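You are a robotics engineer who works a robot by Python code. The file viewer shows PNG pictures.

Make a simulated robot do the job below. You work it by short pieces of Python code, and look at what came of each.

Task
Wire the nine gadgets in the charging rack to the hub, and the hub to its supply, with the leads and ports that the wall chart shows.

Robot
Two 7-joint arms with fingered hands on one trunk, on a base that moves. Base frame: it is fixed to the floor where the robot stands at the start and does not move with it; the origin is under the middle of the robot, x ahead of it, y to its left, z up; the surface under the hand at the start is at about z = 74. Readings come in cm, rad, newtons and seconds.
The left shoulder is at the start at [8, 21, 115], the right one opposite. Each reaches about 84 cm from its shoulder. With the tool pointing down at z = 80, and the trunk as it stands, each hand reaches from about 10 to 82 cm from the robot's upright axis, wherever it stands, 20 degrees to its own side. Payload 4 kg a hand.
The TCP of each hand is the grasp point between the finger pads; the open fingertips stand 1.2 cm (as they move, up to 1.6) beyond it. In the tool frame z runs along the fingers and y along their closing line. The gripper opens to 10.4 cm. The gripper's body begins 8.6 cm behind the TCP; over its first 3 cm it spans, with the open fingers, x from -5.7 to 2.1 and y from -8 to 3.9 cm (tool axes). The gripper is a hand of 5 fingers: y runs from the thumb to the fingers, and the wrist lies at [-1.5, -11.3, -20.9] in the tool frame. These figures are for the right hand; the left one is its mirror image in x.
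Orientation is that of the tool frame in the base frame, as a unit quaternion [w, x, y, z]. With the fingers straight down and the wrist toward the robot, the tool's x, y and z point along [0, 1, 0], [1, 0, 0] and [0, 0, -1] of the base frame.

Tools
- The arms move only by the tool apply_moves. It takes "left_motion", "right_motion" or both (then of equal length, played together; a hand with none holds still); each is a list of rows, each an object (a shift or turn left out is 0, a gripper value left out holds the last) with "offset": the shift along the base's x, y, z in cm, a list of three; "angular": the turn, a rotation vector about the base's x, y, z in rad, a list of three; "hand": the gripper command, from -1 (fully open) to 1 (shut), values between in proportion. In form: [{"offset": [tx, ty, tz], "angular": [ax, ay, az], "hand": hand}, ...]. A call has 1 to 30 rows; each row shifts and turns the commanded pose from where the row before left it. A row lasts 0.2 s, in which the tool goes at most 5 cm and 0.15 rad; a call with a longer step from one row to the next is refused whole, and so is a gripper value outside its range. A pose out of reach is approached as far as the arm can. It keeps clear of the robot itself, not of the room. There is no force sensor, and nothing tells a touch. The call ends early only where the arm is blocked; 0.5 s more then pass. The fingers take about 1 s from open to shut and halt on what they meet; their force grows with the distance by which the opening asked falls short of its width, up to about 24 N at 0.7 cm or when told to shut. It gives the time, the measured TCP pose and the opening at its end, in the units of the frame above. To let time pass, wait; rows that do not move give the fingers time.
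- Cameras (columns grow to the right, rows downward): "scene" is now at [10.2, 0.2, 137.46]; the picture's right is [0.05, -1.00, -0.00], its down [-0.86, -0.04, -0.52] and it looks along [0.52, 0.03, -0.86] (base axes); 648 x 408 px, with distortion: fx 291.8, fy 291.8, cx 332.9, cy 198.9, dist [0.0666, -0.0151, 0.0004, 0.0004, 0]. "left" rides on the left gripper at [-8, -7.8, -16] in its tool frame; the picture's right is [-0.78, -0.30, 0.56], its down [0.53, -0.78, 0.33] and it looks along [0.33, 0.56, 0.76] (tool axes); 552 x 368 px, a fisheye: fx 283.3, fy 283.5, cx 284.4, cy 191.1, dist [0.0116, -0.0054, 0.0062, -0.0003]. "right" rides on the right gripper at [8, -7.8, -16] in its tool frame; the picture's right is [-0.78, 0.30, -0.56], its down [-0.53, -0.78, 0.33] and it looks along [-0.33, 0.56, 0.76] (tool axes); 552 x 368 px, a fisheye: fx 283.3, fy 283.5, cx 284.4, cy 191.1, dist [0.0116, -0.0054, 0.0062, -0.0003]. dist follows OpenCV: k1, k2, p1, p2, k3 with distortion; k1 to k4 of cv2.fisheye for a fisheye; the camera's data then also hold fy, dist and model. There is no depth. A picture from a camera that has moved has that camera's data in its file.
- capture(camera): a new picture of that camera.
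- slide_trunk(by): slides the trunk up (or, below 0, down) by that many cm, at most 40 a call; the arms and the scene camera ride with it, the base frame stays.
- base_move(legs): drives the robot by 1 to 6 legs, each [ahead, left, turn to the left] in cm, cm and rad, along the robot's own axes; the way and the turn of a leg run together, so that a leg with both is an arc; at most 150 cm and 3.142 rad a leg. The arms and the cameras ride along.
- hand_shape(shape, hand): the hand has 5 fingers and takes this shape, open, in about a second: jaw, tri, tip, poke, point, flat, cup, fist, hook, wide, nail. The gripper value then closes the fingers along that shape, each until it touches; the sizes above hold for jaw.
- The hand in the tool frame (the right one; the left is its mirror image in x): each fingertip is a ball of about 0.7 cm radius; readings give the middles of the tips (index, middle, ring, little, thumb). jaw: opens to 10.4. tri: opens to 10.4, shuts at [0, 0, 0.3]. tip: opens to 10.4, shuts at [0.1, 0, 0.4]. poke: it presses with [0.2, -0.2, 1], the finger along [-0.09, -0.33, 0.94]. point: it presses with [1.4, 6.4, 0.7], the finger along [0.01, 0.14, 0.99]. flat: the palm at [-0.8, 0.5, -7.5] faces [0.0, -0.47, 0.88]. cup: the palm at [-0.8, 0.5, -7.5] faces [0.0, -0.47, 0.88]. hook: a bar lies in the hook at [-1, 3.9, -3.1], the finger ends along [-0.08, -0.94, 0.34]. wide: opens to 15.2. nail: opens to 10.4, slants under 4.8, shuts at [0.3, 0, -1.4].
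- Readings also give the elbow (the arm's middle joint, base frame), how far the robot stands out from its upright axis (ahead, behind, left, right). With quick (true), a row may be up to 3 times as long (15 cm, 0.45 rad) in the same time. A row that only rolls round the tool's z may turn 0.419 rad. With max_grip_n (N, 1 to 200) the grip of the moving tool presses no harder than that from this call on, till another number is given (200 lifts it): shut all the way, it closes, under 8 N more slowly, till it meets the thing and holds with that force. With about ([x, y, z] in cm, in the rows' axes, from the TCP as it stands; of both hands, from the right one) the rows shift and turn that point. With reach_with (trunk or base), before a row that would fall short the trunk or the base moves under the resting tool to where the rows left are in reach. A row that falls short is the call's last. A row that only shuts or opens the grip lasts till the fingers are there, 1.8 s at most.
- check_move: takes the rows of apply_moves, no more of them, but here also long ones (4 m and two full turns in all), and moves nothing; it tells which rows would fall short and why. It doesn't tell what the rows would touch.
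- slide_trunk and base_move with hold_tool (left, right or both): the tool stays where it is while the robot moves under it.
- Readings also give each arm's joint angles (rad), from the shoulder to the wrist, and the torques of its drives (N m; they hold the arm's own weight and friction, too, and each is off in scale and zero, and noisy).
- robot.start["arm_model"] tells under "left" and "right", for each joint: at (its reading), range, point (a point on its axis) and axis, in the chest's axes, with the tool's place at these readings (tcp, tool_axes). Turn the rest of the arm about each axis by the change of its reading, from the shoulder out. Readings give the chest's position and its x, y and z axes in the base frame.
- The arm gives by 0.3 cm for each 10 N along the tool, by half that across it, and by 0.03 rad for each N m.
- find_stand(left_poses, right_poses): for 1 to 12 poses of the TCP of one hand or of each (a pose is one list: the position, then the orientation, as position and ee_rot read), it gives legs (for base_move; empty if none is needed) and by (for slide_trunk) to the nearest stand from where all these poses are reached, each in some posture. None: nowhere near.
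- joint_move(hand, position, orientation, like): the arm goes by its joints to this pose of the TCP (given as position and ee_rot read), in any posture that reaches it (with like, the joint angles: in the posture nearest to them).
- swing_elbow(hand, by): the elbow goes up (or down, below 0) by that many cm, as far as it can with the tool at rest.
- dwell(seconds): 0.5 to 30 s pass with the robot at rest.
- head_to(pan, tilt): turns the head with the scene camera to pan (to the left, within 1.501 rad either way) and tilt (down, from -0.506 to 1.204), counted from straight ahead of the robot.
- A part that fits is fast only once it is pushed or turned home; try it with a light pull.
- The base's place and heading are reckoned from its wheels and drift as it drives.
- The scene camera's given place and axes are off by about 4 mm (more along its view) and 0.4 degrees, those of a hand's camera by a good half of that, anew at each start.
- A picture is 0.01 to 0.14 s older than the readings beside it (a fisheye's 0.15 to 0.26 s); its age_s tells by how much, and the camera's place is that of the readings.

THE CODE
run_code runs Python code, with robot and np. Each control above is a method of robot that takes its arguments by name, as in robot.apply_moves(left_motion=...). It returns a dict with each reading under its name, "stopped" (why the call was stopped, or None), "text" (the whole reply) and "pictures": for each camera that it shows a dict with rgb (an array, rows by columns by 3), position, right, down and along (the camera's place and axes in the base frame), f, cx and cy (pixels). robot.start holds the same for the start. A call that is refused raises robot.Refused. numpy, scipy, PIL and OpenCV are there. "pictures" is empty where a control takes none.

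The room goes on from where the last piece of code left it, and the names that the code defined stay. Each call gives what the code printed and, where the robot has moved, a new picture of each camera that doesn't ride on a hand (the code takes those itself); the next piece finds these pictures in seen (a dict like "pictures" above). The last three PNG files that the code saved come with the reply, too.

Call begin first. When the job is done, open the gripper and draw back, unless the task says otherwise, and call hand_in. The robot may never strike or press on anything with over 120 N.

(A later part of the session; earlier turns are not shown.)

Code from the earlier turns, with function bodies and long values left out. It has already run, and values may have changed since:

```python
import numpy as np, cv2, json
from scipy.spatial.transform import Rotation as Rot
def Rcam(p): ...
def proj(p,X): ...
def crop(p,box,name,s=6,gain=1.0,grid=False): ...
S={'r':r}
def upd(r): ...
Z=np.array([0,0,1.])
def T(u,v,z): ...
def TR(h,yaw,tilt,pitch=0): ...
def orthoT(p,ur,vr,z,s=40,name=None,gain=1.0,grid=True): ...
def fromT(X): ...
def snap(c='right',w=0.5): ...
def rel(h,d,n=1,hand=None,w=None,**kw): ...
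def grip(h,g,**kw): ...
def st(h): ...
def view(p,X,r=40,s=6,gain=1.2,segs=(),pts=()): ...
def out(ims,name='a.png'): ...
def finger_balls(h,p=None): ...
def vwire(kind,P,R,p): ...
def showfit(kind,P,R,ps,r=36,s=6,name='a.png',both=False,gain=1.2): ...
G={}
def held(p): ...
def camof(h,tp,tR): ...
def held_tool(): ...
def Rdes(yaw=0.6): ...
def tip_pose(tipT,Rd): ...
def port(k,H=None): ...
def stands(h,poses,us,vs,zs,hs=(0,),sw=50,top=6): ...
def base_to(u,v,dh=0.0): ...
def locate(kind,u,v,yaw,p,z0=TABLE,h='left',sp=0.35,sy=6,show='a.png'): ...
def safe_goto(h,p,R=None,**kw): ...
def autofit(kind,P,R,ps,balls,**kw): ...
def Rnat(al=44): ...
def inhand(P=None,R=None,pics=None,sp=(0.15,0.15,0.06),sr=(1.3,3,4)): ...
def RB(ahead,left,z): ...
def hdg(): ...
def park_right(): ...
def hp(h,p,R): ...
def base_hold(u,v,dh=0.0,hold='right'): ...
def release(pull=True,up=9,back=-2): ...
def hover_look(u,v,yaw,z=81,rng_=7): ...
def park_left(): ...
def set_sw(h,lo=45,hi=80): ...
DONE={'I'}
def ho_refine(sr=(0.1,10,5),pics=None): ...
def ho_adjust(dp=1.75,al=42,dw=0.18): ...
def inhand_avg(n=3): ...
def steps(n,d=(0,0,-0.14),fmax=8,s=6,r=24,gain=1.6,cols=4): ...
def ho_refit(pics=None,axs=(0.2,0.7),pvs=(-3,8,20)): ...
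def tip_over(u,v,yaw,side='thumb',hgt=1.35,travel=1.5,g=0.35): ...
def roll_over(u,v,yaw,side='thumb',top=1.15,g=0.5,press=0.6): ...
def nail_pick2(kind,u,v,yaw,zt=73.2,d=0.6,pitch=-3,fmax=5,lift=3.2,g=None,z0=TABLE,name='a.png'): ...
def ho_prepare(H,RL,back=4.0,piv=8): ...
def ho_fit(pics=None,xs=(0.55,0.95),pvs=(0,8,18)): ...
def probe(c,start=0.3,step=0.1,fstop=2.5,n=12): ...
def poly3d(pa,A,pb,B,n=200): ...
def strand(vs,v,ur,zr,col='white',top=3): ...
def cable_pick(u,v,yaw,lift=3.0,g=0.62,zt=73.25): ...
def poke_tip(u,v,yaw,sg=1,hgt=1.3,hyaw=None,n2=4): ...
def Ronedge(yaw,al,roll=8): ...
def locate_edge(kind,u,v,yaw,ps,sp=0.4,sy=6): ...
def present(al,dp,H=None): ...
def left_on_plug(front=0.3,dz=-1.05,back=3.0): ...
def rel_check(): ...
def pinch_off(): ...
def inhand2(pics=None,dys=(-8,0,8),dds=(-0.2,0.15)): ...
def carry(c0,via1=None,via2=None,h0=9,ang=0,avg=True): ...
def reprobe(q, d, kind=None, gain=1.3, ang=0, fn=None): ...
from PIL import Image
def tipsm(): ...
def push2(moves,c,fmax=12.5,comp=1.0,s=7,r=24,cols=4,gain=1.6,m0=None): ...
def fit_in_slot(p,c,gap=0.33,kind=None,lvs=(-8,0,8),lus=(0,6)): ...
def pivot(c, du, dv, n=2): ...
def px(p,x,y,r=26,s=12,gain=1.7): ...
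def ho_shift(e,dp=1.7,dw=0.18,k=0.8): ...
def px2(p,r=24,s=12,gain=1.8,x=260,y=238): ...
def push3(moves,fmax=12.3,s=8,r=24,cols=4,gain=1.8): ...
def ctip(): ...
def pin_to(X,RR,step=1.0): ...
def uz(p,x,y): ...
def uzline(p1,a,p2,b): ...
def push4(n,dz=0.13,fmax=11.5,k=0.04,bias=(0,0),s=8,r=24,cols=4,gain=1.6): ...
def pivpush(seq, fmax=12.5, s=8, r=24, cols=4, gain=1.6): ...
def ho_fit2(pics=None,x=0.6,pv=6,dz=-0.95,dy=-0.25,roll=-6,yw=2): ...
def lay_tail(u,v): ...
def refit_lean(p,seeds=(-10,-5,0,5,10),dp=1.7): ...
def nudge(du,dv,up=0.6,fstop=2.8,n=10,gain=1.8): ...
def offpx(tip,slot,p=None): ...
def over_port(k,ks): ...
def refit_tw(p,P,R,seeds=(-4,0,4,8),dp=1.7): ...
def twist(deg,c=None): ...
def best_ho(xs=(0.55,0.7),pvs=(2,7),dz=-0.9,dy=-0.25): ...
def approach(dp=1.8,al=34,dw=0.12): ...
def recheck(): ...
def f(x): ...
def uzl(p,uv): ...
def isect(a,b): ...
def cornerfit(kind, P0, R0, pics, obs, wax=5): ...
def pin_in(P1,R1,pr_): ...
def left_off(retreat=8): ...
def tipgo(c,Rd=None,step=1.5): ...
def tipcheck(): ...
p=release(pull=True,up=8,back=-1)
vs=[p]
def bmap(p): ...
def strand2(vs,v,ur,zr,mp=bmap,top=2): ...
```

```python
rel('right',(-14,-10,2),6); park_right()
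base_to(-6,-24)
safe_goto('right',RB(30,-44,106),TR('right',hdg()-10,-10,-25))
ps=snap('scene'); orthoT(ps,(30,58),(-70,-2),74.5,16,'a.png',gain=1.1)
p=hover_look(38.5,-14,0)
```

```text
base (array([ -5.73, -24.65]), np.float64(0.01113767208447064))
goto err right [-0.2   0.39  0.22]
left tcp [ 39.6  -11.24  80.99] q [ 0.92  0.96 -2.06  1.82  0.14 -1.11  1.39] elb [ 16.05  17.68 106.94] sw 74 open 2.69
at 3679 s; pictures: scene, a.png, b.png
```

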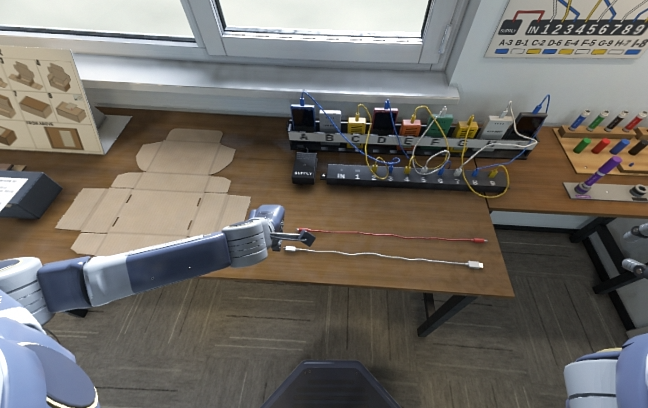

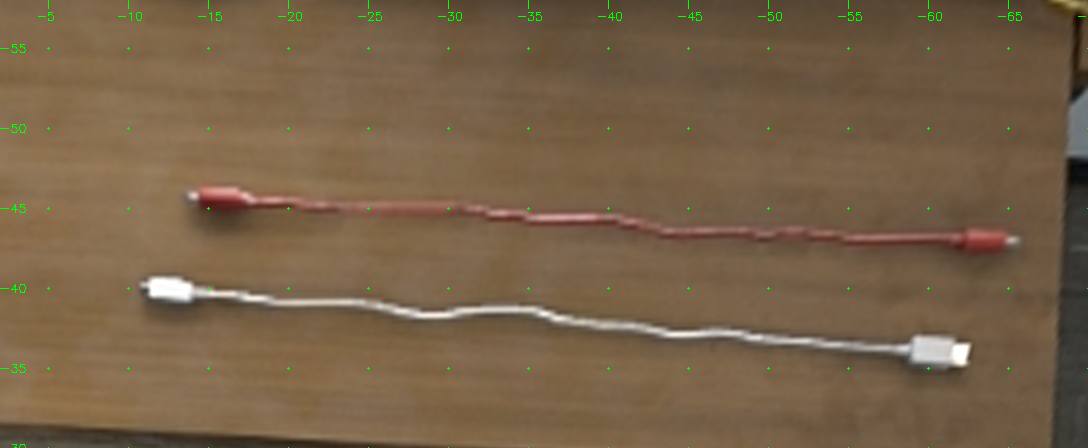

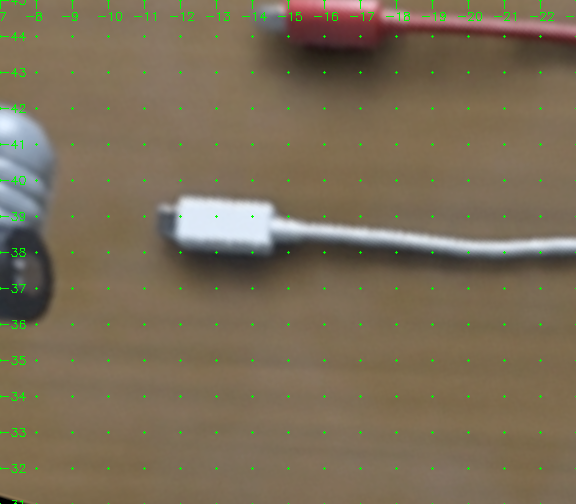

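```python
set_sw('left',45,70); safe_goto('left',T(38.5,-17,78),step=2)
cable_pick(38.45,-17.8,-5); print(S['r']['left_opening'],S['r']['left_fingertips'][0],S['r']['left_fingertips'][4])
safe_goto('left',T(38.5,-20,85),step=1.2); p=snap('left'); out([px(p,285,240,70,5,1.2)])
```

```text
left tcp [ 39.52 -11.15  80.9 ] q [ 0.97  0.88 -2.01  1.82  0.11 -1.13  1.29] elb [ 14.08  17.25 104.82] sw 67 open 2.69
lag 0.18 grip 0.01
0.01 [-0.49, 0.33, -1.34] [-0.32, -1.03, -1.44]
at 3691 s; pictures: scene, b.png, a.png
```

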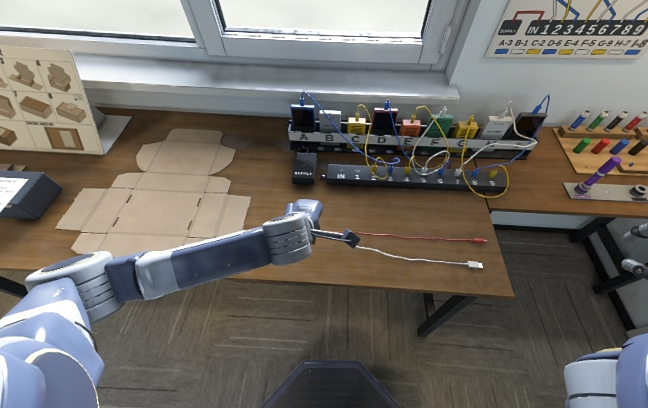

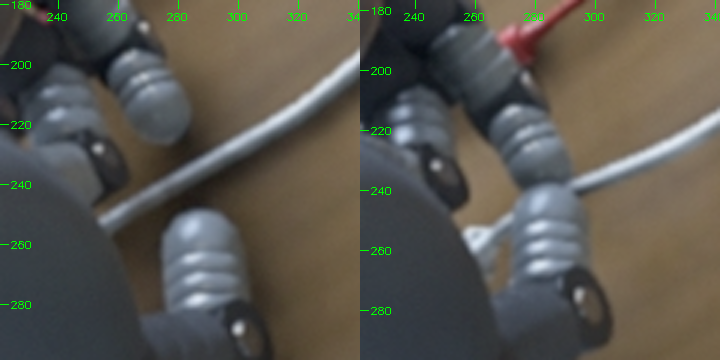

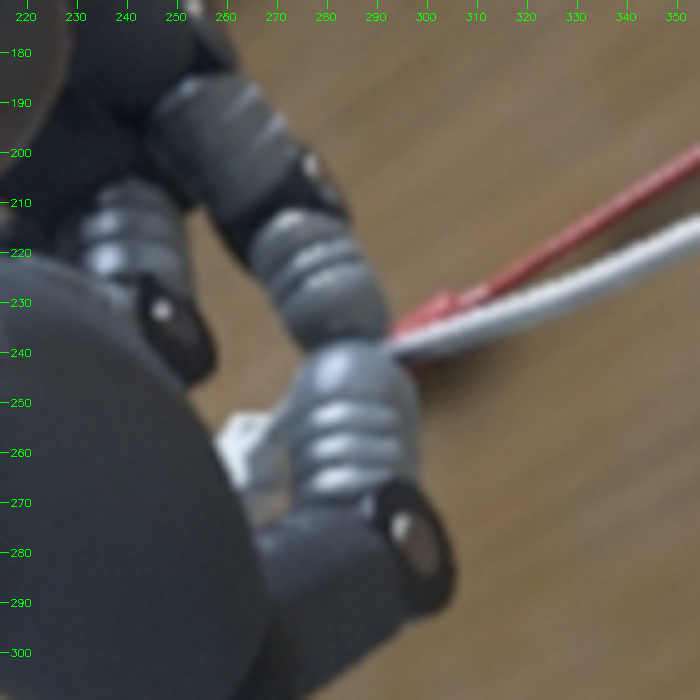

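```python
for pt,ang in [((39,-27,99),(-10,-5,-15)),((40,-36,111),(-15,-10,-26)),((41,-43,120),(-20,-10,-34)),((42,-45,126),(-22,-10,-38))]:
    safe_goto('left',T(*pt),TR('left',*ang),step=1.2,astep=0.06)
set_sw('left'); upd(robot.dwell(seconds=3))
p=snap('left'); Image.fromarray(p['rgb']).resize((828,552),Image.LANCZOS).save('b.png')
```

```text
left tcp [ 42.07 -45.05 125.98] q [-0.26  1.5  -1.06  1.62  0.25 -1.57  1.22] elb [ 31.76  -9.52 120.07] sw 66 open 0.01
at 3706 s; pictures: scene, b.png
```

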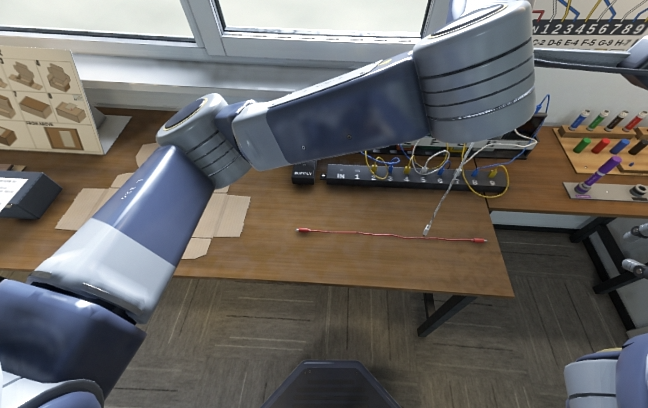

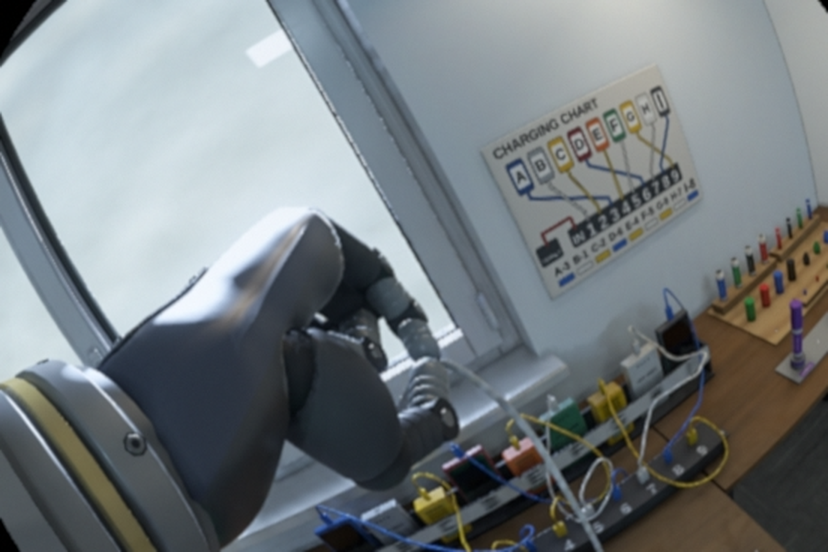

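```python
safe_goto('left',T(44,-2,126),TR('left',-10,-10,-38),step=1.0); set_sw('left')
base_to(3,-24); upd(robot.dwell(seconds=10)); st('left')
p=snap('scene'); Image.fromarray(crop(p,(200,150,360,260),None,6,1.2,grid=True)).save('a.png')
```

```text
left tcp [ 43.77  -1.95 125.85] q [ 1.24  1.4  -0.87  2.15  1.08 -1.14  0.76] elb [ 10.21  24.87 116.7 ] sw 58 open 0.01
base (array([  3.19, -23.57]), np.float64(-0.0008623279155293706))
left tcp [ 52.73  -1.94 126.05] q [ 1.24  1.39 -0.86  2.15  1.08 -1.15  0.75] elb [ 19.27  25.06 116.35] sw 58 open 0.01
at 3729 s; pictures: scene, a.png
```

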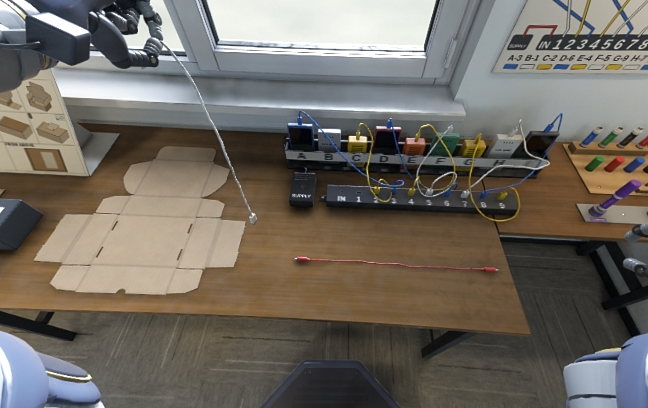

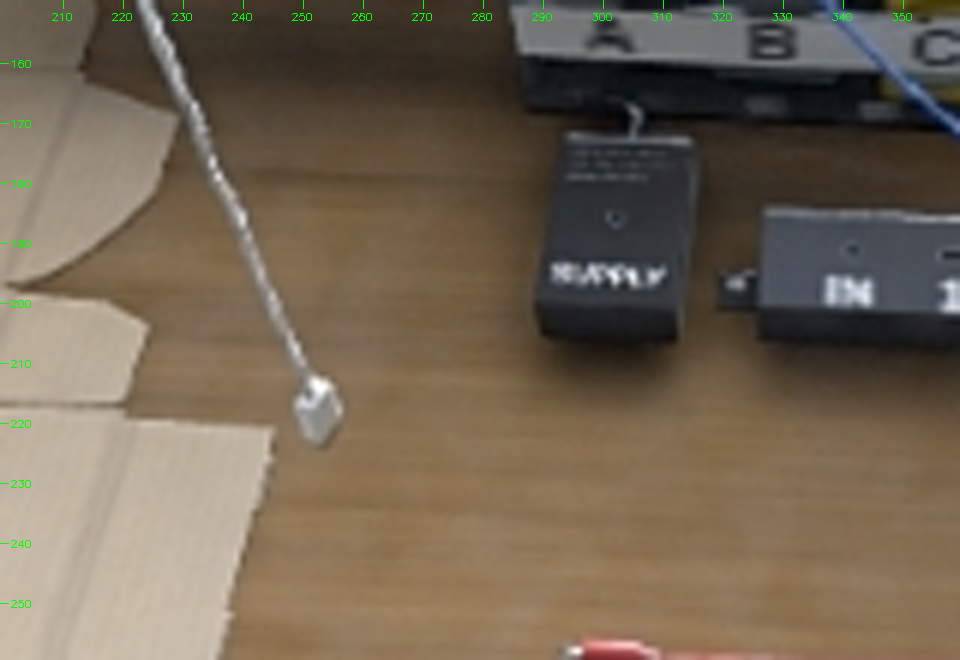

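```python
safe_goto('left',T(53,-1,118.5),step=0.8); upd(robot.dwell(seconds=1))
ims=[]
for pt,ang,sp in [((53,-7,115.5),(-10,-10,-35),0.8),((53,-16,110),(-12,-10,-30),1.0),((53,-28,101),(-15,-8,-22),1.3),((53,-38,91),(-20,-4,-14),1.3)]:
    safe_goto('left',T(*pt),TR('left',*ang),step=sp,astep=0.06); p=snap('scene'); ims.append(crop(p,(235,205,315,265),None,4,1.2))
out(ims); st('left')
```

```text
left tcp [ 53.08 -37.84  91.07] q [ 0.04  0.95 -1.45  1.51  0.16 -1.18  1.23] elb [ 35.4    0.03 105.51] sw 60 open 0.01
at 3747 s; pictures: scene, a.png
```

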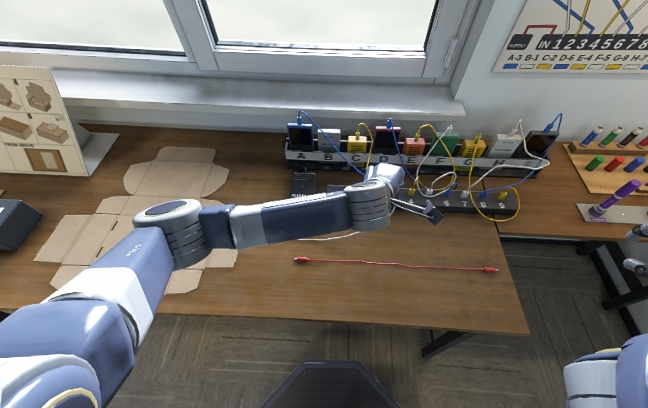

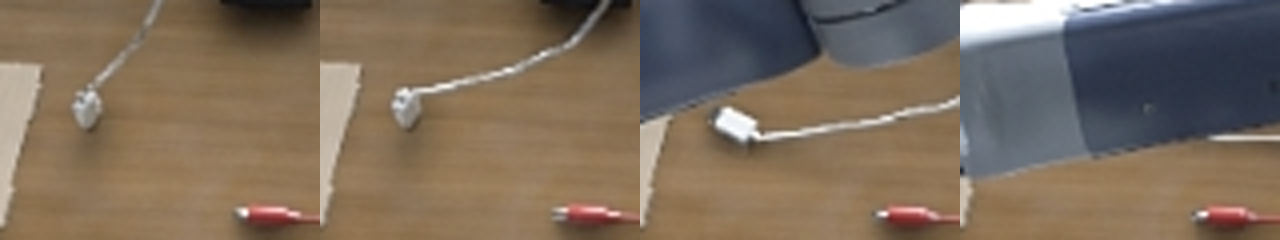

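```python
safe_goto('left',T(52,-50,84),TR('left',-28,0,-8),step=1.0,astep=0.06)
safe_goto('left',T(52,-52,79),step=0.8)
safe_goto('left',T(51.5,-50,75.5),TR('left',-28,0,-3),step=0.6); p0=snap('left')
grip('left',0.55,max_grip_n=200); p1=snap('left'); rel('left',(0,0,8),4); p2=snap('left')
out([px(q,285,240,70,3,1.2) for q in (p0,p1,p2)],'b.png')
safe_goto('left',T(50,-20,98),TR('left',-10,0,-8),step=3); park_left()
ps=snap('scene'); orthoT(ps,(36,62),(-68,2),74.5,16,'a.png',gain=1.1)
```

```text
goto err left [ 0.2  -0.45 -0.15]
at 3764 s; pictures: scene, b.png, a.png
```

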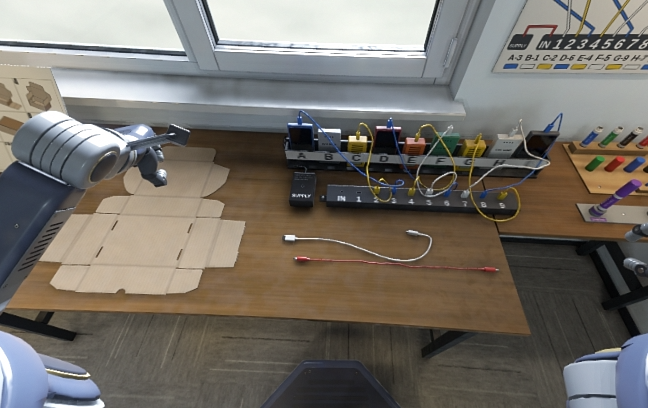

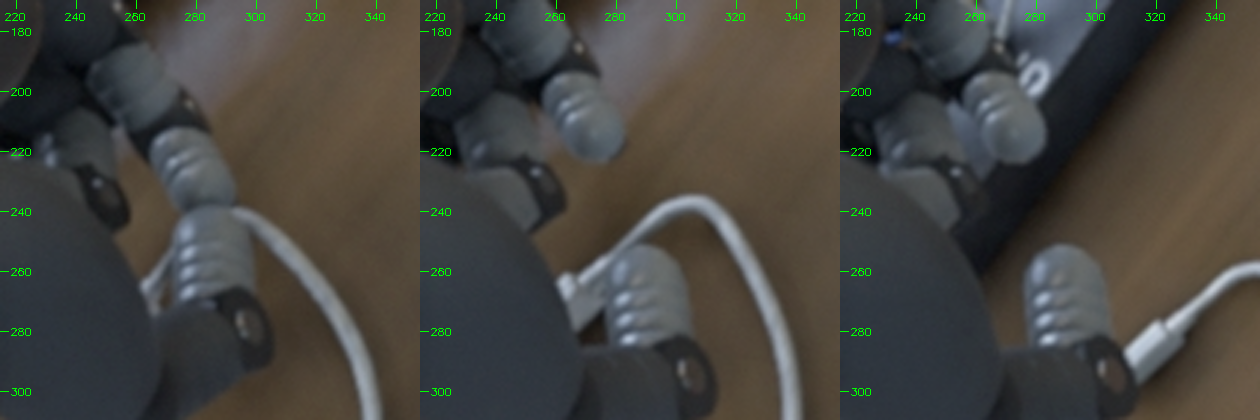

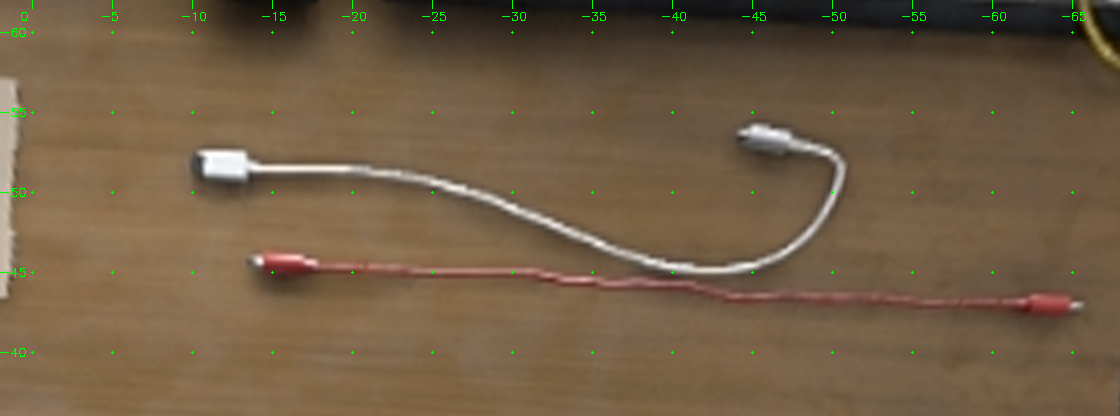

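```python
G['col']='white'
p=hover_look(51,-11.3,0); set_sw('left',45,70); p=snap('left'); L=locate('A',50.9,-11.3,-2,p,show='a.png')
```

```text
left tcp [51.93 -7.94 80.85] q [ 1.08  0.71 -1.8   1.73  0.14 -1.08  0.92] elb [ 19.01  15.64 100.78] sw 53 open 2.31
left tcp [51.82 -8.04 80.81] q [ 1.08  0.71 -1.8   1.73  0.14 -1.08  0.92] elb [ 18.86  15.31 100.74] sw 53 open 2.31
plug at [ 50.83 -11.4   74.55] yaw -1.9 score 38.4
at 3769 s; pictures: scene, b.png, a.png
```

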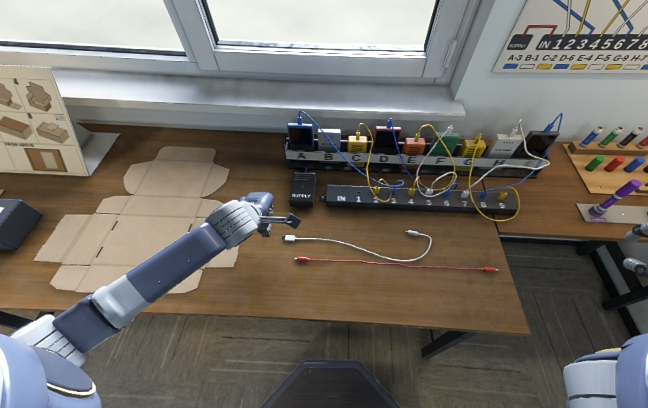

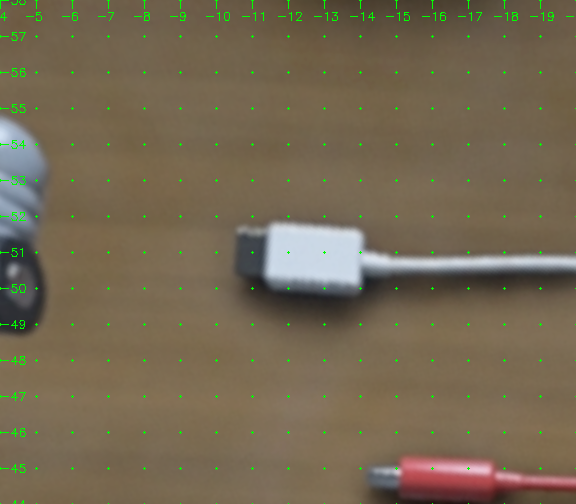

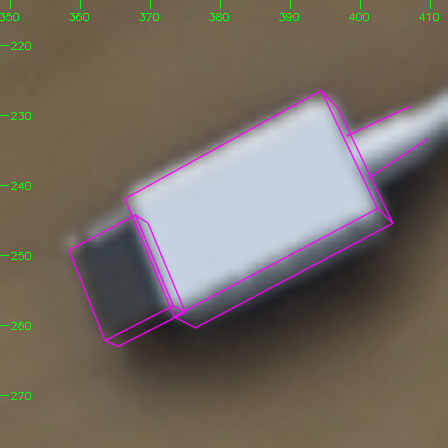

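```python
nail_pick2('A',*L)
```

```text
plug at [ 50.59 -11.38  74.55] yaw -3.1 score 24.8
corr [-0.24  0.02] touch: lag 0.12 0.12 [-0.95 -0.46  2.54] [74.79 74.7 ]
grip 1.29
lifted, opening 1.07
at 3777 s; pictures: scene, a.png
```

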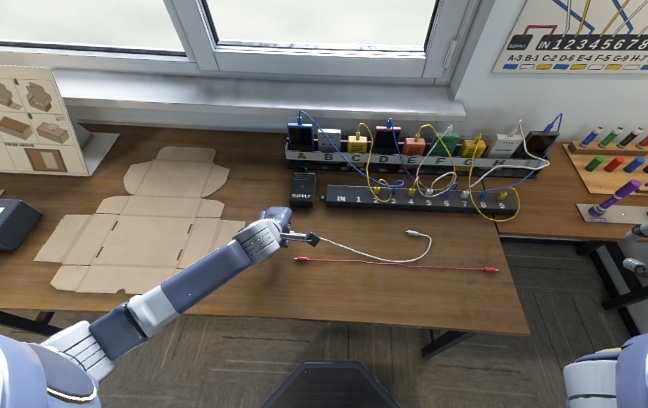

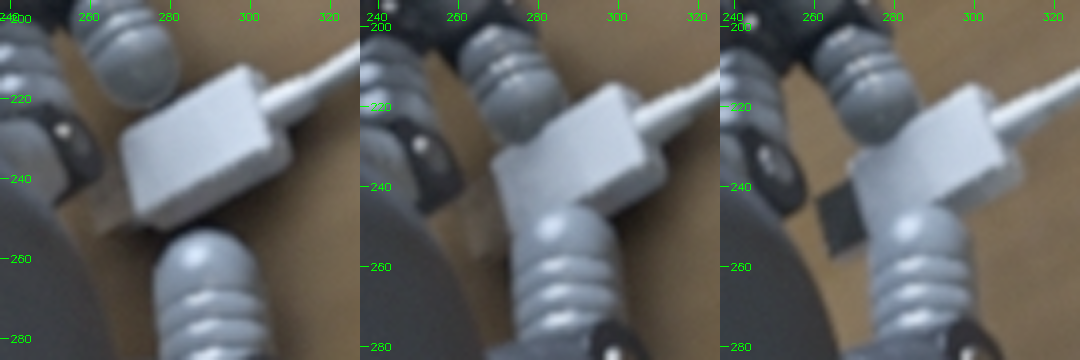

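```python
rel('left',(1,-3,7),5); park_right()
ho_prepare(T(53,-20,88),TR('left',hdg()-18,-10,-35))
def multi_ho(xs=(0.55,0.75),pvs=(-4,4,12),rolls=(-7,2),dz=-0.9):
    res=[]
    import io,contextlib
    for x in xs:
        for pv in pvs:
            for ro in rolls:
                f=io.StringIO()
                with contextlib.redirect_stdout(f): r=ho_fit2(S['pics'],x=x,dz=dz,pv=pv,dy=-0.28,roll=ro)
                res.append(r+(f.getvalue(),))
    res.sort(key=lambda r:-r[0])
    for r in res[:4]: print(r[4],end='')
    b=res[0]; S['ho']=(b[1],b[2]); S['ax']=b[3]; showfit(G['kind'],b[1],b[2],list(S['pics']),r=36,s=8,gain=1.0,both=True)
multi_ho()
```

```text
left tcp [ 52.94 -20.04  87.99] q [ 1.3   0.49 -2.06  1.79 -0.52 -0.51  1.2 ] elb [13.59 11.89 97.18] sw 37 open 1.09
right tcp [ 54.07 -24.26  90.38] q [ 0.49  0.95 -1.21  1.23  1.34 -1.33  1.38] elb [ 31.31 -57.68 105.12] sw 53 open 2.56
score 27.0 in left tool [ 0.84 -0.19 -1.34] rot [-8.54 16.38  2.76] ax -0.21 open 1.08
a [0.17 0.98 0.08]
right {'lit': [53, -30, 87], 'litk': [54, -34, 89], 'idxk': [60, -29, 90], 'thb': [56, -27, 96], 'wrist': [53, -40, 107], 'cam': [60, -32, 108]}
score 26.2 in left tool [ 0.9  -0.23 -1.  ] rot [1.64 2.63 2.2 ] ax -0.20
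score 26.0 in left tool [ 0.88 -0.24 -0.91] rot [ 2.62 -1.17  2.73] ax -0.21
score 24.4 in left tool [ 0.92 -0.23 -1.03] rot [-4.38  3.59  2.1 ] ax -0.21
score 24.4 in left tool [ 0.84 -0.24 -1.01] rot [1.5  2.73 1.91] ax -0.15
at 3792 s; pictures: scene, a.png
```

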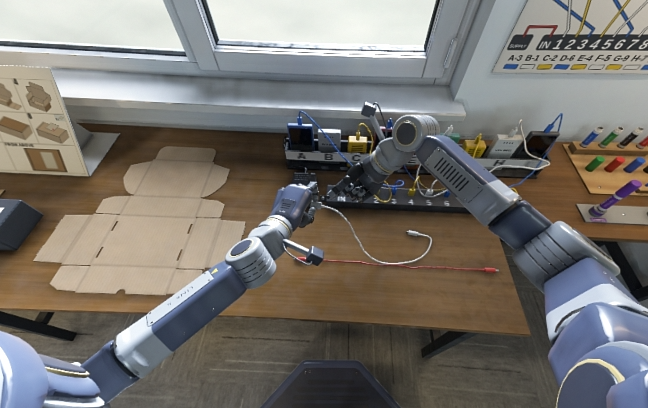

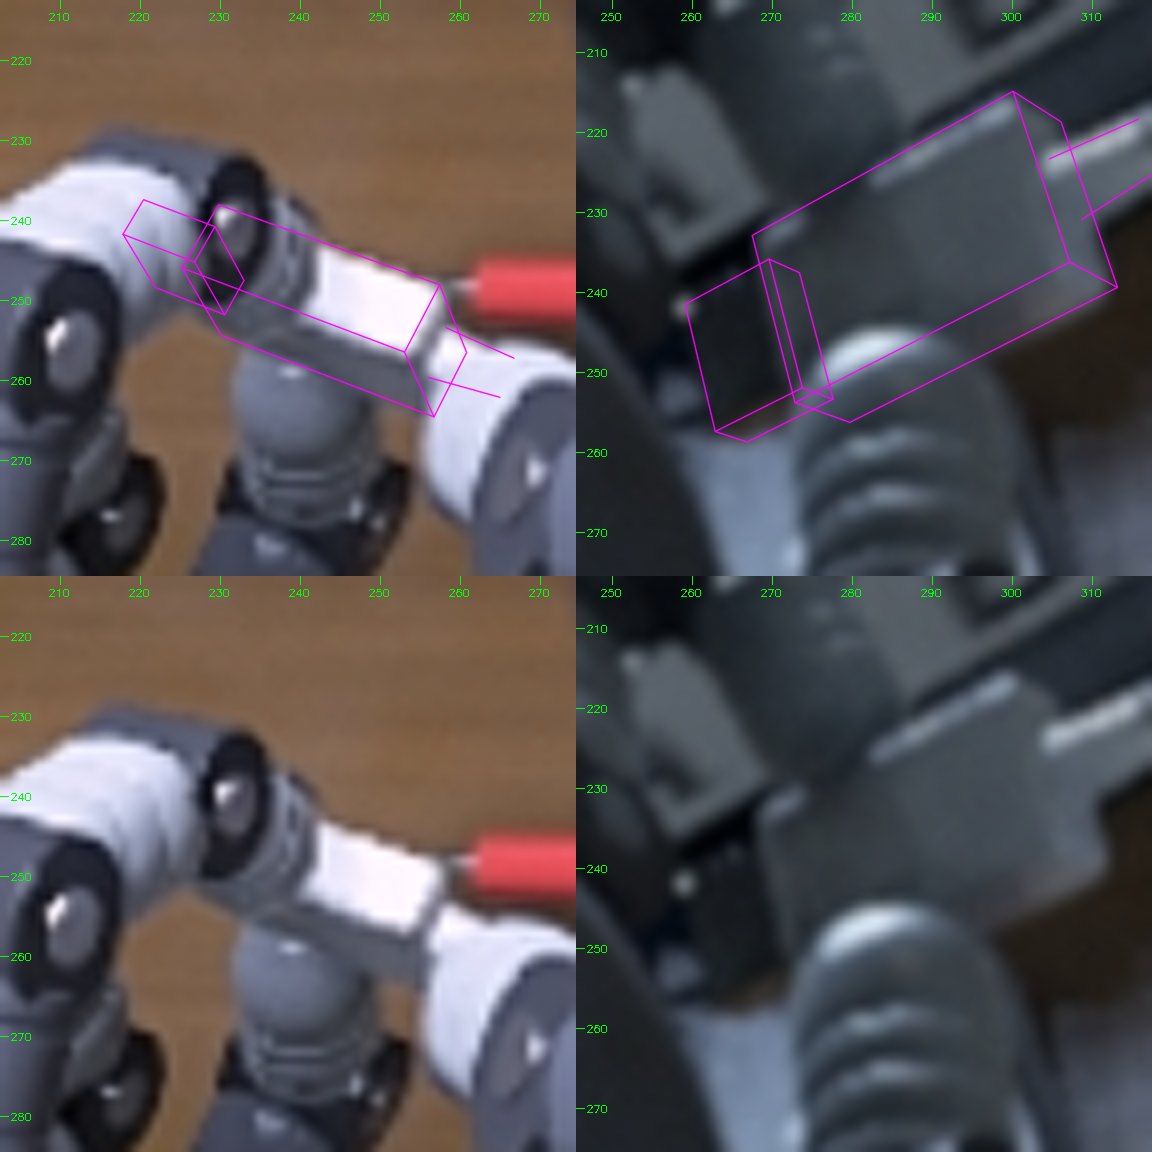

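```python
grip('right',0.42,max_grip_n=200); Pc,Rc=S['ho']
e=approach(dp=1.8,al=36,dw=0.12); print(S['r']['left_opening'])
```

```text
left opening 1.06
score 22.5 ax -0.10 PIN in plug frame [-1.72  0.09  0.04] axis vs natural [ 1.   -0.08 -0.03]
1.06
at 3796 s; pictures: scene, a.png, b.png
```

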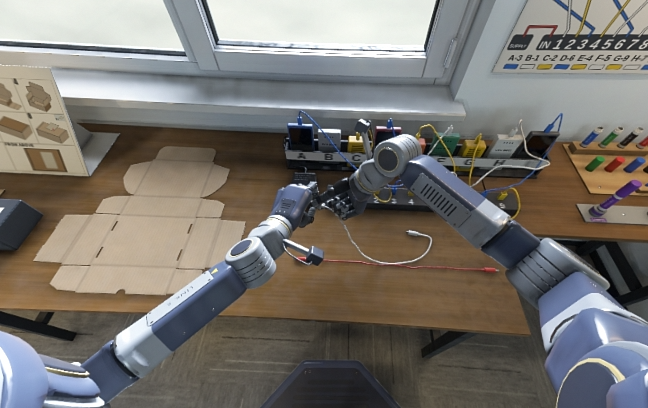

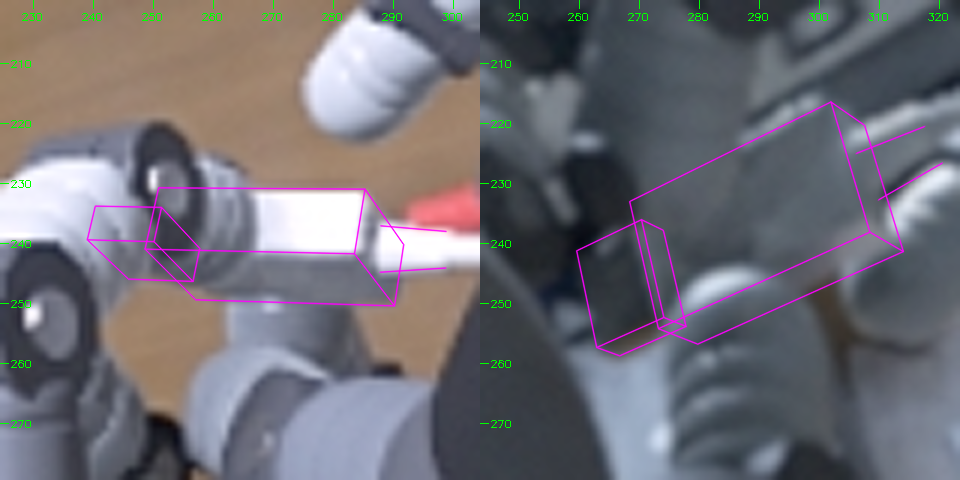

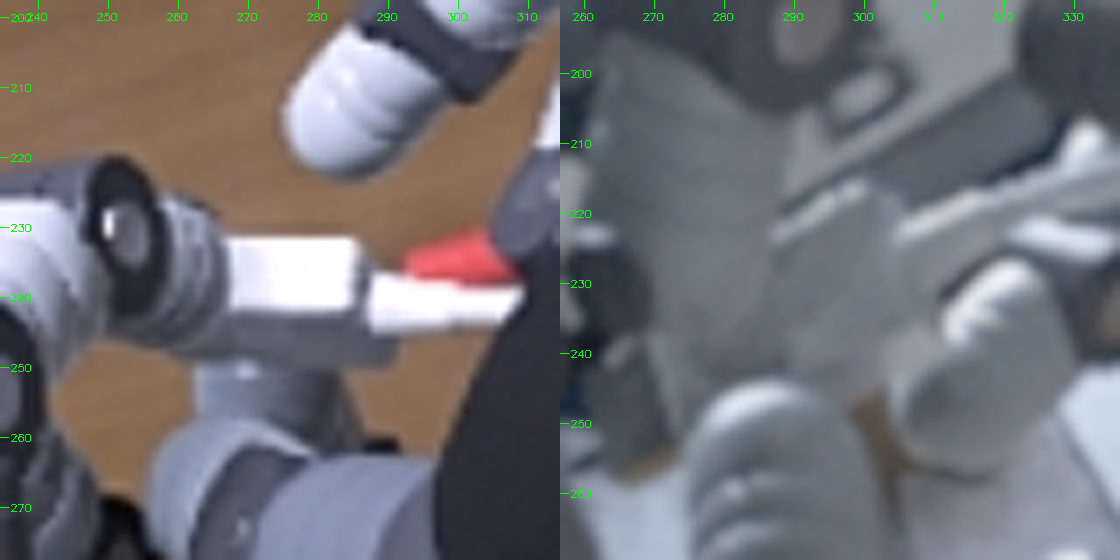

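```python
ho_shift(e,dp=1.75,dw=0.21)
print('right grip',grip('right',1.0,max_grip_n=9),S['r']['right_fingertips'][0],S['r']['right_fingertips'][4],S['r']['left_opening'])
if abs(S['r']['right_fingertips'][0][0])<0.4:
    left_off(); inhand2()
```

```text
right grip 0.02 [0.21, 0.61, 0.51] [0.0, -1.19, 0.29] 1.06
0.02 [0.31, 0.39, 0.4] [-0.07, -1.45, 0.34]
open 0.02 score 50.6 ax -0.16 pinch [-0.01 -0.09  0.56] rot vs natural [-17.29   2.15   2.29]
PIN in plug frame [-1.79  0.2   0.22]
at 3803 s; pictures: scene, a.png
```

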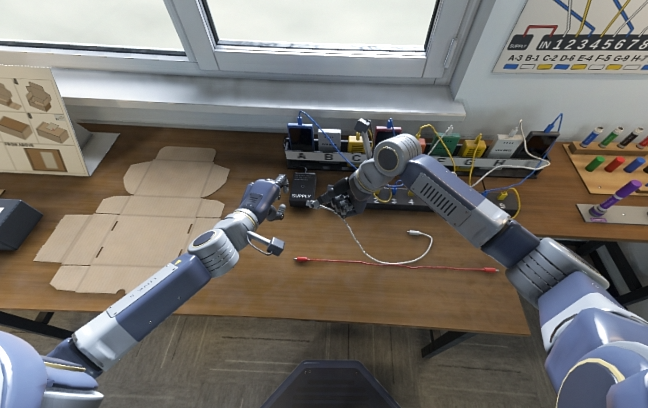

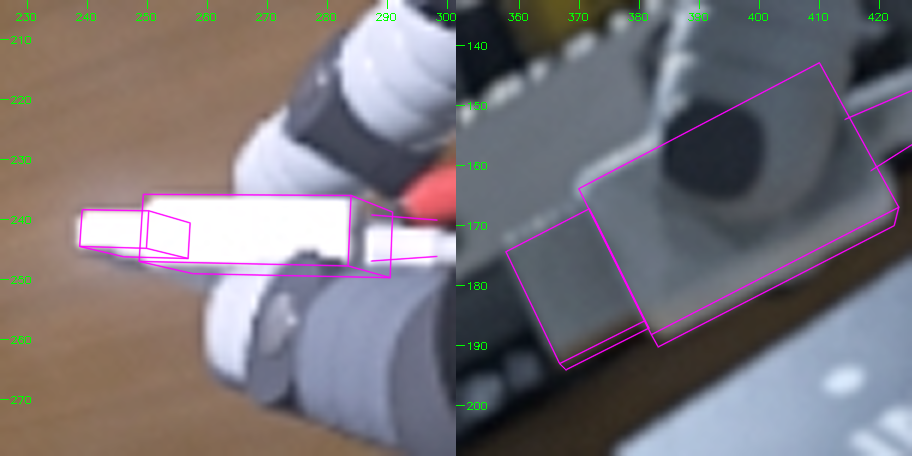

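```python
def inhand3(rolls=(-14,-8,-2,4),dys=(-3,3),pics=None):
    if pics is None: pl_=snap('left'); pr_=snap('right',0)
    else: pr_,pl_=pics
    c=camof('right',np.zeros(3),np.eye(3)); tR=Rcam(pr_)@Rcam(c).T; tp=pr_['position']-tR@c['position']; Rn=Rnat(S['al']); res=[]; balls=finger_balls('right')
    f=np.array(S['r']['right_fingertips']); mid=(f[0]+f[4])/2+[0,0.25,0]
    for ro in rolls:
        for dy in dys:
            R0=tR@Rn@Rot.from_rotvec(np.radians([ro,dy,0])).as_matrix(); P0=tp+tR@mid+S['dp']*R0[:,0]-0.1*R0[:,1]
            P,R=autofit(G['kind'],P0,R0,[pr_,pl_],balls,sp=(0.15,0.12,0.08),sr=(2,3,3),pivot=(-1.65,0,0),quiet=True,sax=0.1,N=300)
            res.append((S['score'],P,R,S['ax'])); print(ro,dy,round(S['score'],1),np.degrees(Rot.from_matrix(Rn.T@tR.T@R).as_rotvec()))
    b=max(res,key=lambda r:r[0]); inhand(b[1],b[2],pics=(pr_,pl_),sp=(0.04,0.04,0.03),sr=(1,1,1)); pinch_off()
    showfit(G['kind'],*held(pr_),[pr_,pl_],r=34,s=8,gain=1.0,both=True)
inhand3()
```

```text
-14 -3 50.4 [-17.83   0.81   2.39]
-14 3 50.3 [-17.86   1.25   2.27]
-8 -3 47.8 [-10.42   0.41   1.82]
-8 3 48.1 [-12.77   1.81   1.96]
-2 -3 46.5 [-3.69  1.65  0.59]
-2 3 47.2 [-3.55  1.94  0.46]
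4 -3 45.5 [1.26 1.93 1.29]
4 3 46.3 [1.3  2.3  1.19]
open 0.02 score 52.2 ax -0.17 pinch [-0.01 -0.1   0.57] rot vs natural [-18.69   1.     2.5 ]
PIN in plug frame [-1.8   0.19  0.23]
at 3804 s; pictures: scene, a.png
```

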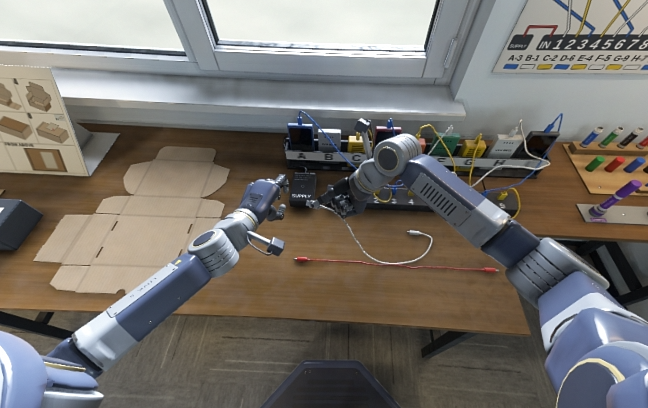

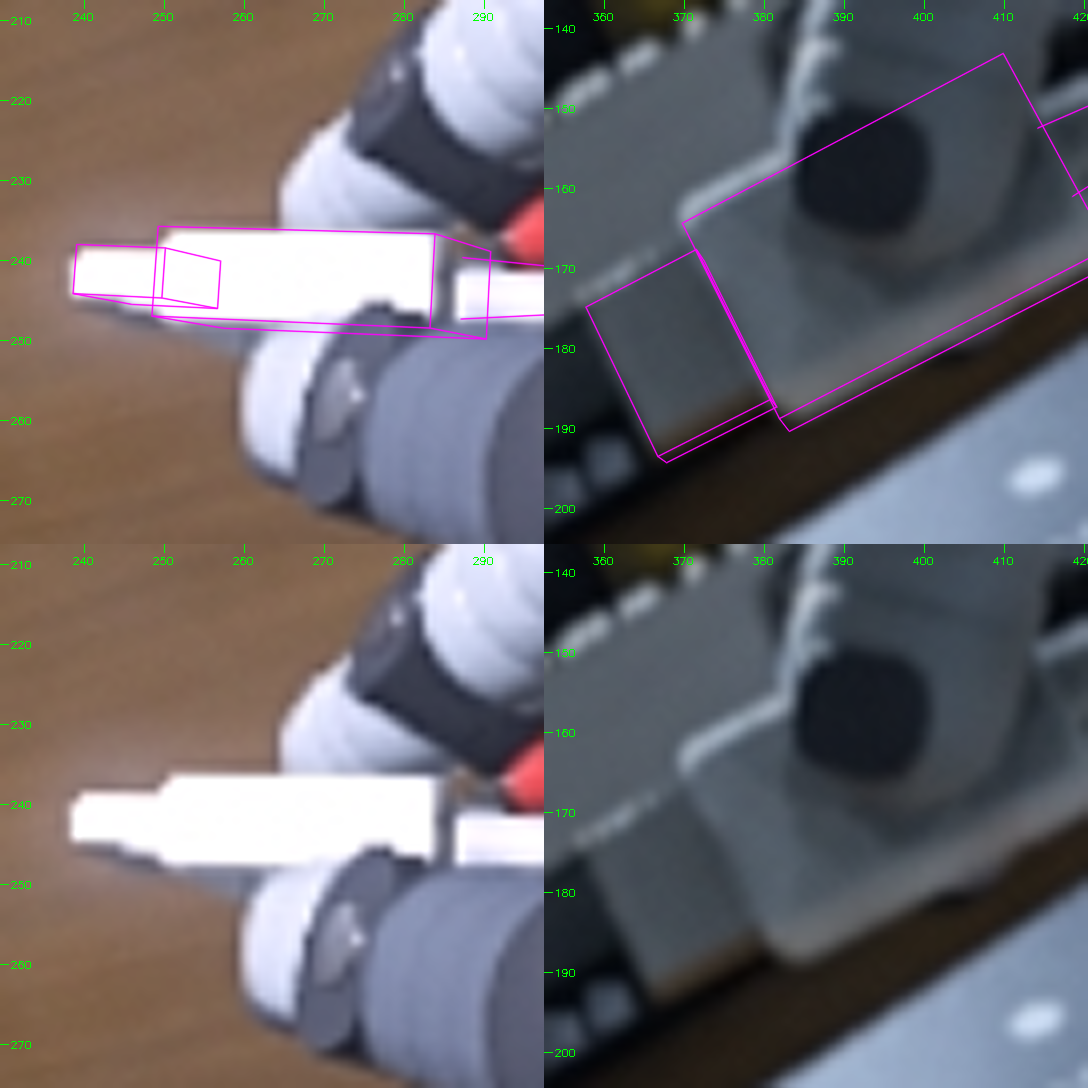

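```python
inhand3(rolls=(-8,),dys=(0,),pics=S['pics']); inhand_avg(); pinch_off(); park_left()
Pt,Rt=held_tool(); print(np.degrees(Rot.from_matrix(Rnat(S['al']).T@Rt).as_rotvec()),S['r']['right_fingertips'][0],S['r']['right_fingertips'][4])
c0=port(1); poses=[tip_pose(c0,Rdes(0)),tip_pose(c0+[-10,0,9],Rdes(0))]
stands('right',poses,[2,4,6],[-12,-6,0,5],[123],top=5); hp('right',*poses[0])
```

```text
-8 0 48.3 [-13.2    1.14   2.24]
open 0.02 score 50.5 ax -0.16 pinch [-0.04 -0.14  0.58] rot vs natural [-14.29   1.17   2.35]
PIN in plug frame [-1.79  0.22  0.27]
depths [20.9  21.03 20.93 20.94]
PIN in plug frame [-1.69  0.01  0.28]
[-14.66   1.69   1.77] [0.31, 0.39, 0.4] [-0.07, -1.45, 0.34]
(0.42, 2, 5, 123, 0, array([ 0.47,  0.8 , -1.16,  0.86, -0.28, -1.21,  0.82]), 50)
(0.4, 4, 5, 123, 0, array([ 0.56,  0.77, -1.24,  0.98, -0.28, -1.26,  0.83]), 51)
(0.38, 6, 5, 123, 0, array([ 0.64,  0.73, -1.3 ,  1.08, -0.3 , -1.3 ,  0.83]), 50)
(0.31, 2, 0, 123, 0, array([ 0.35,  0.81, -1.15,  0.85, -0.27, -1.3 ,  0.88]), 50)
(0.28, 4, 0, 123, 0, array([ 0.43,  0.77, -1.22,  0.96, -0.28, -1.35,  0.89]), 50)
right {'lit': [66, -34, 87], 'litk': [66, -32, 91], 'idxk': [70, -27, 86], 'thb': [64, -25, 84], 'wrist': [56, -16, 96], 'cam': [62, -12, 88]}
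at 3812 s; pictures: scene, a.png
```

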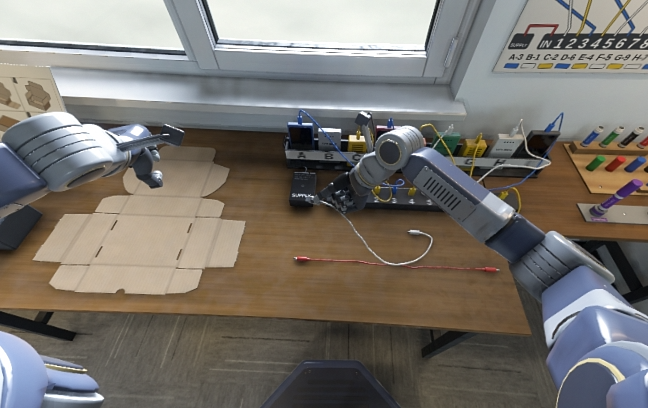

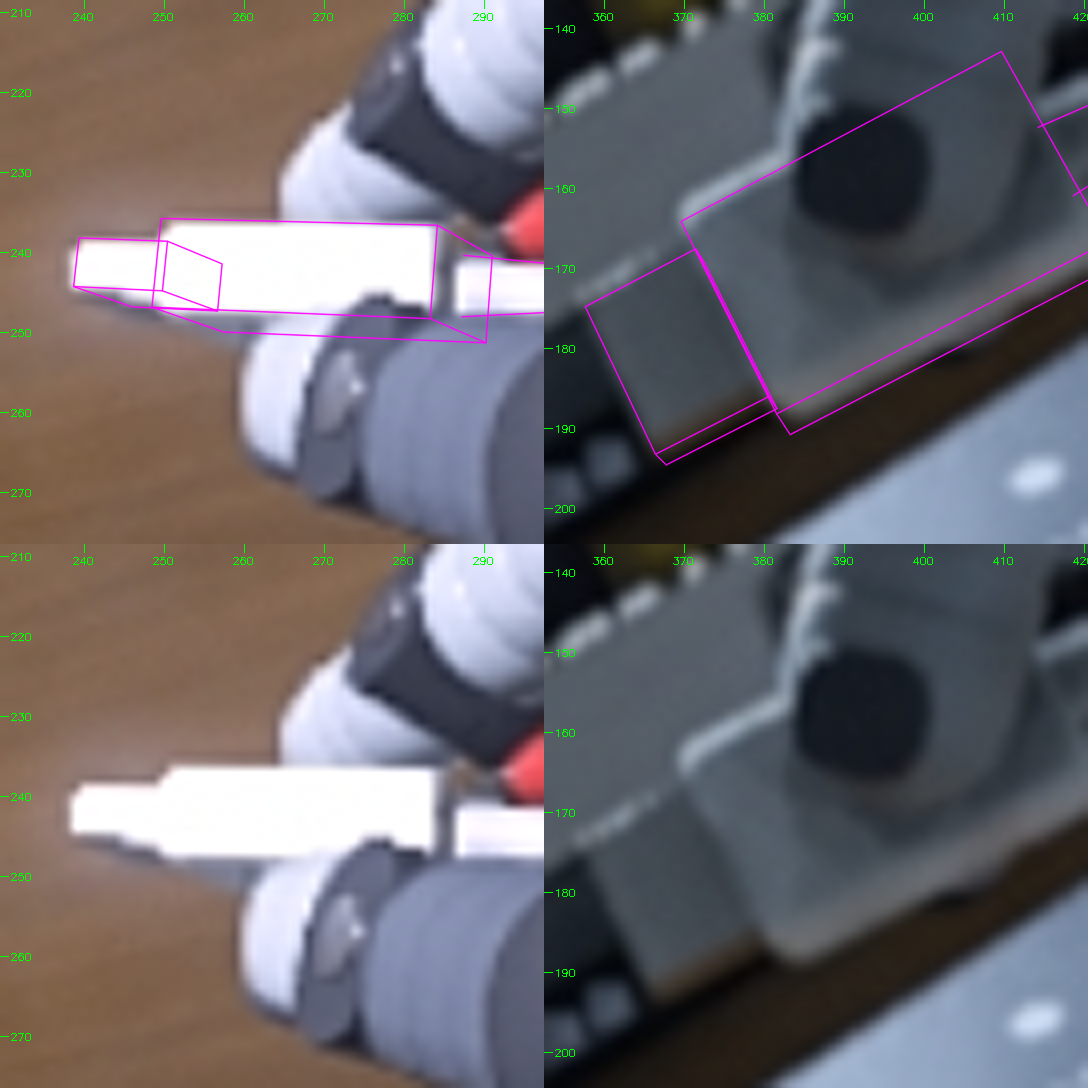

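```python
safe_goto('right',T(51,-30,92),step=1.5)
tipgo((51,-34,87),Rdes(2),step=1.5); set_sw('right',45,75)
base_hold(3,4); set_sw('right',45,75); print(S['r']['right_fingertips'][0],S['r']['right_fingertips'][4])
tipgo((55,-31,82),Rdes(2))
p=snap('right'); Image.fromarray(p['rgb']).resize((1104,736),Image.LANCZOS).save('b.png')
res=refit_lean(p); r2_=refit_tw(p,res[0][1],res[0][2],seeds=(-4,0,4,8,12)); P,R=r2_[0][1:]
out([view(p,P+Z,30,10,1.3,segs=[(vwire(G['kind'],P,R,p),(255,0,255))]),view(p,P+Z,30,10,1.3)])
```

```text
right tcp [ 51.25 -33.89  89.8 ] q [ 0.04  1.21 -1.78  1.38  0.54 -2.01  1.49] elb [ 39.25 -48.37 112.92] sw 85 open 0.02
base (array([2.87, 3.56]), np.float64(0.002137672084470632))
right tcp [ 51.32 -33.61  89.83] q [ 1.09  0.97 -1.77  1.76 -0.02 -1.62  0.89] elb [ 20.75 -40.56 106.41] sw 68 open 0.02
[0.31, 0.2, 0.37] [-0.07, -1.45, 0.34]
-10 14.8 up [0.01 0.11 0.99] w [-0.    0.99 -0.11] tip shift [-0.07 -0.29  0.05]
-5 15.7 up [0.02 0.06 1.  ] w [-0.01  1.   -0.06] tip shift [-0.1  -0.17  0.02]
0 15.9 up [0.03 0.02 1.  ] w [-0.01  1.   -0.02] tip shift [-0.12 -0.05  0.02]
5 14.8 up [ 0.05 -0.09  1.  ] w [0.01 1.   0.09] tip shift [-0.15  0.22  0.09]
10 15.2 up [ 0.02 -0.17  0.98] w [0.01 0.98 0.17] tip shift [-0.1   0.44  0.06]
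-4 15.6 up [0.04 0.02 1.  ] w [-0.06  1.   -0.01]
0 16.3 up [0.03 0.02 1.  ] w [ 0.02  1.   -0.02]
4 16.7 up [0.03 0.02 1.  ] w [ 0.05  1.   -0.02]
8 16.3 up [0.02 0.02 1.  ] w [ 0.11  0.99 -0.02]
12 15.9 up [0.   0.02 1.  ] w [ 0.19  0.98 -0.02]
at 3832 s; pictures: scene, b.png, a.png
```

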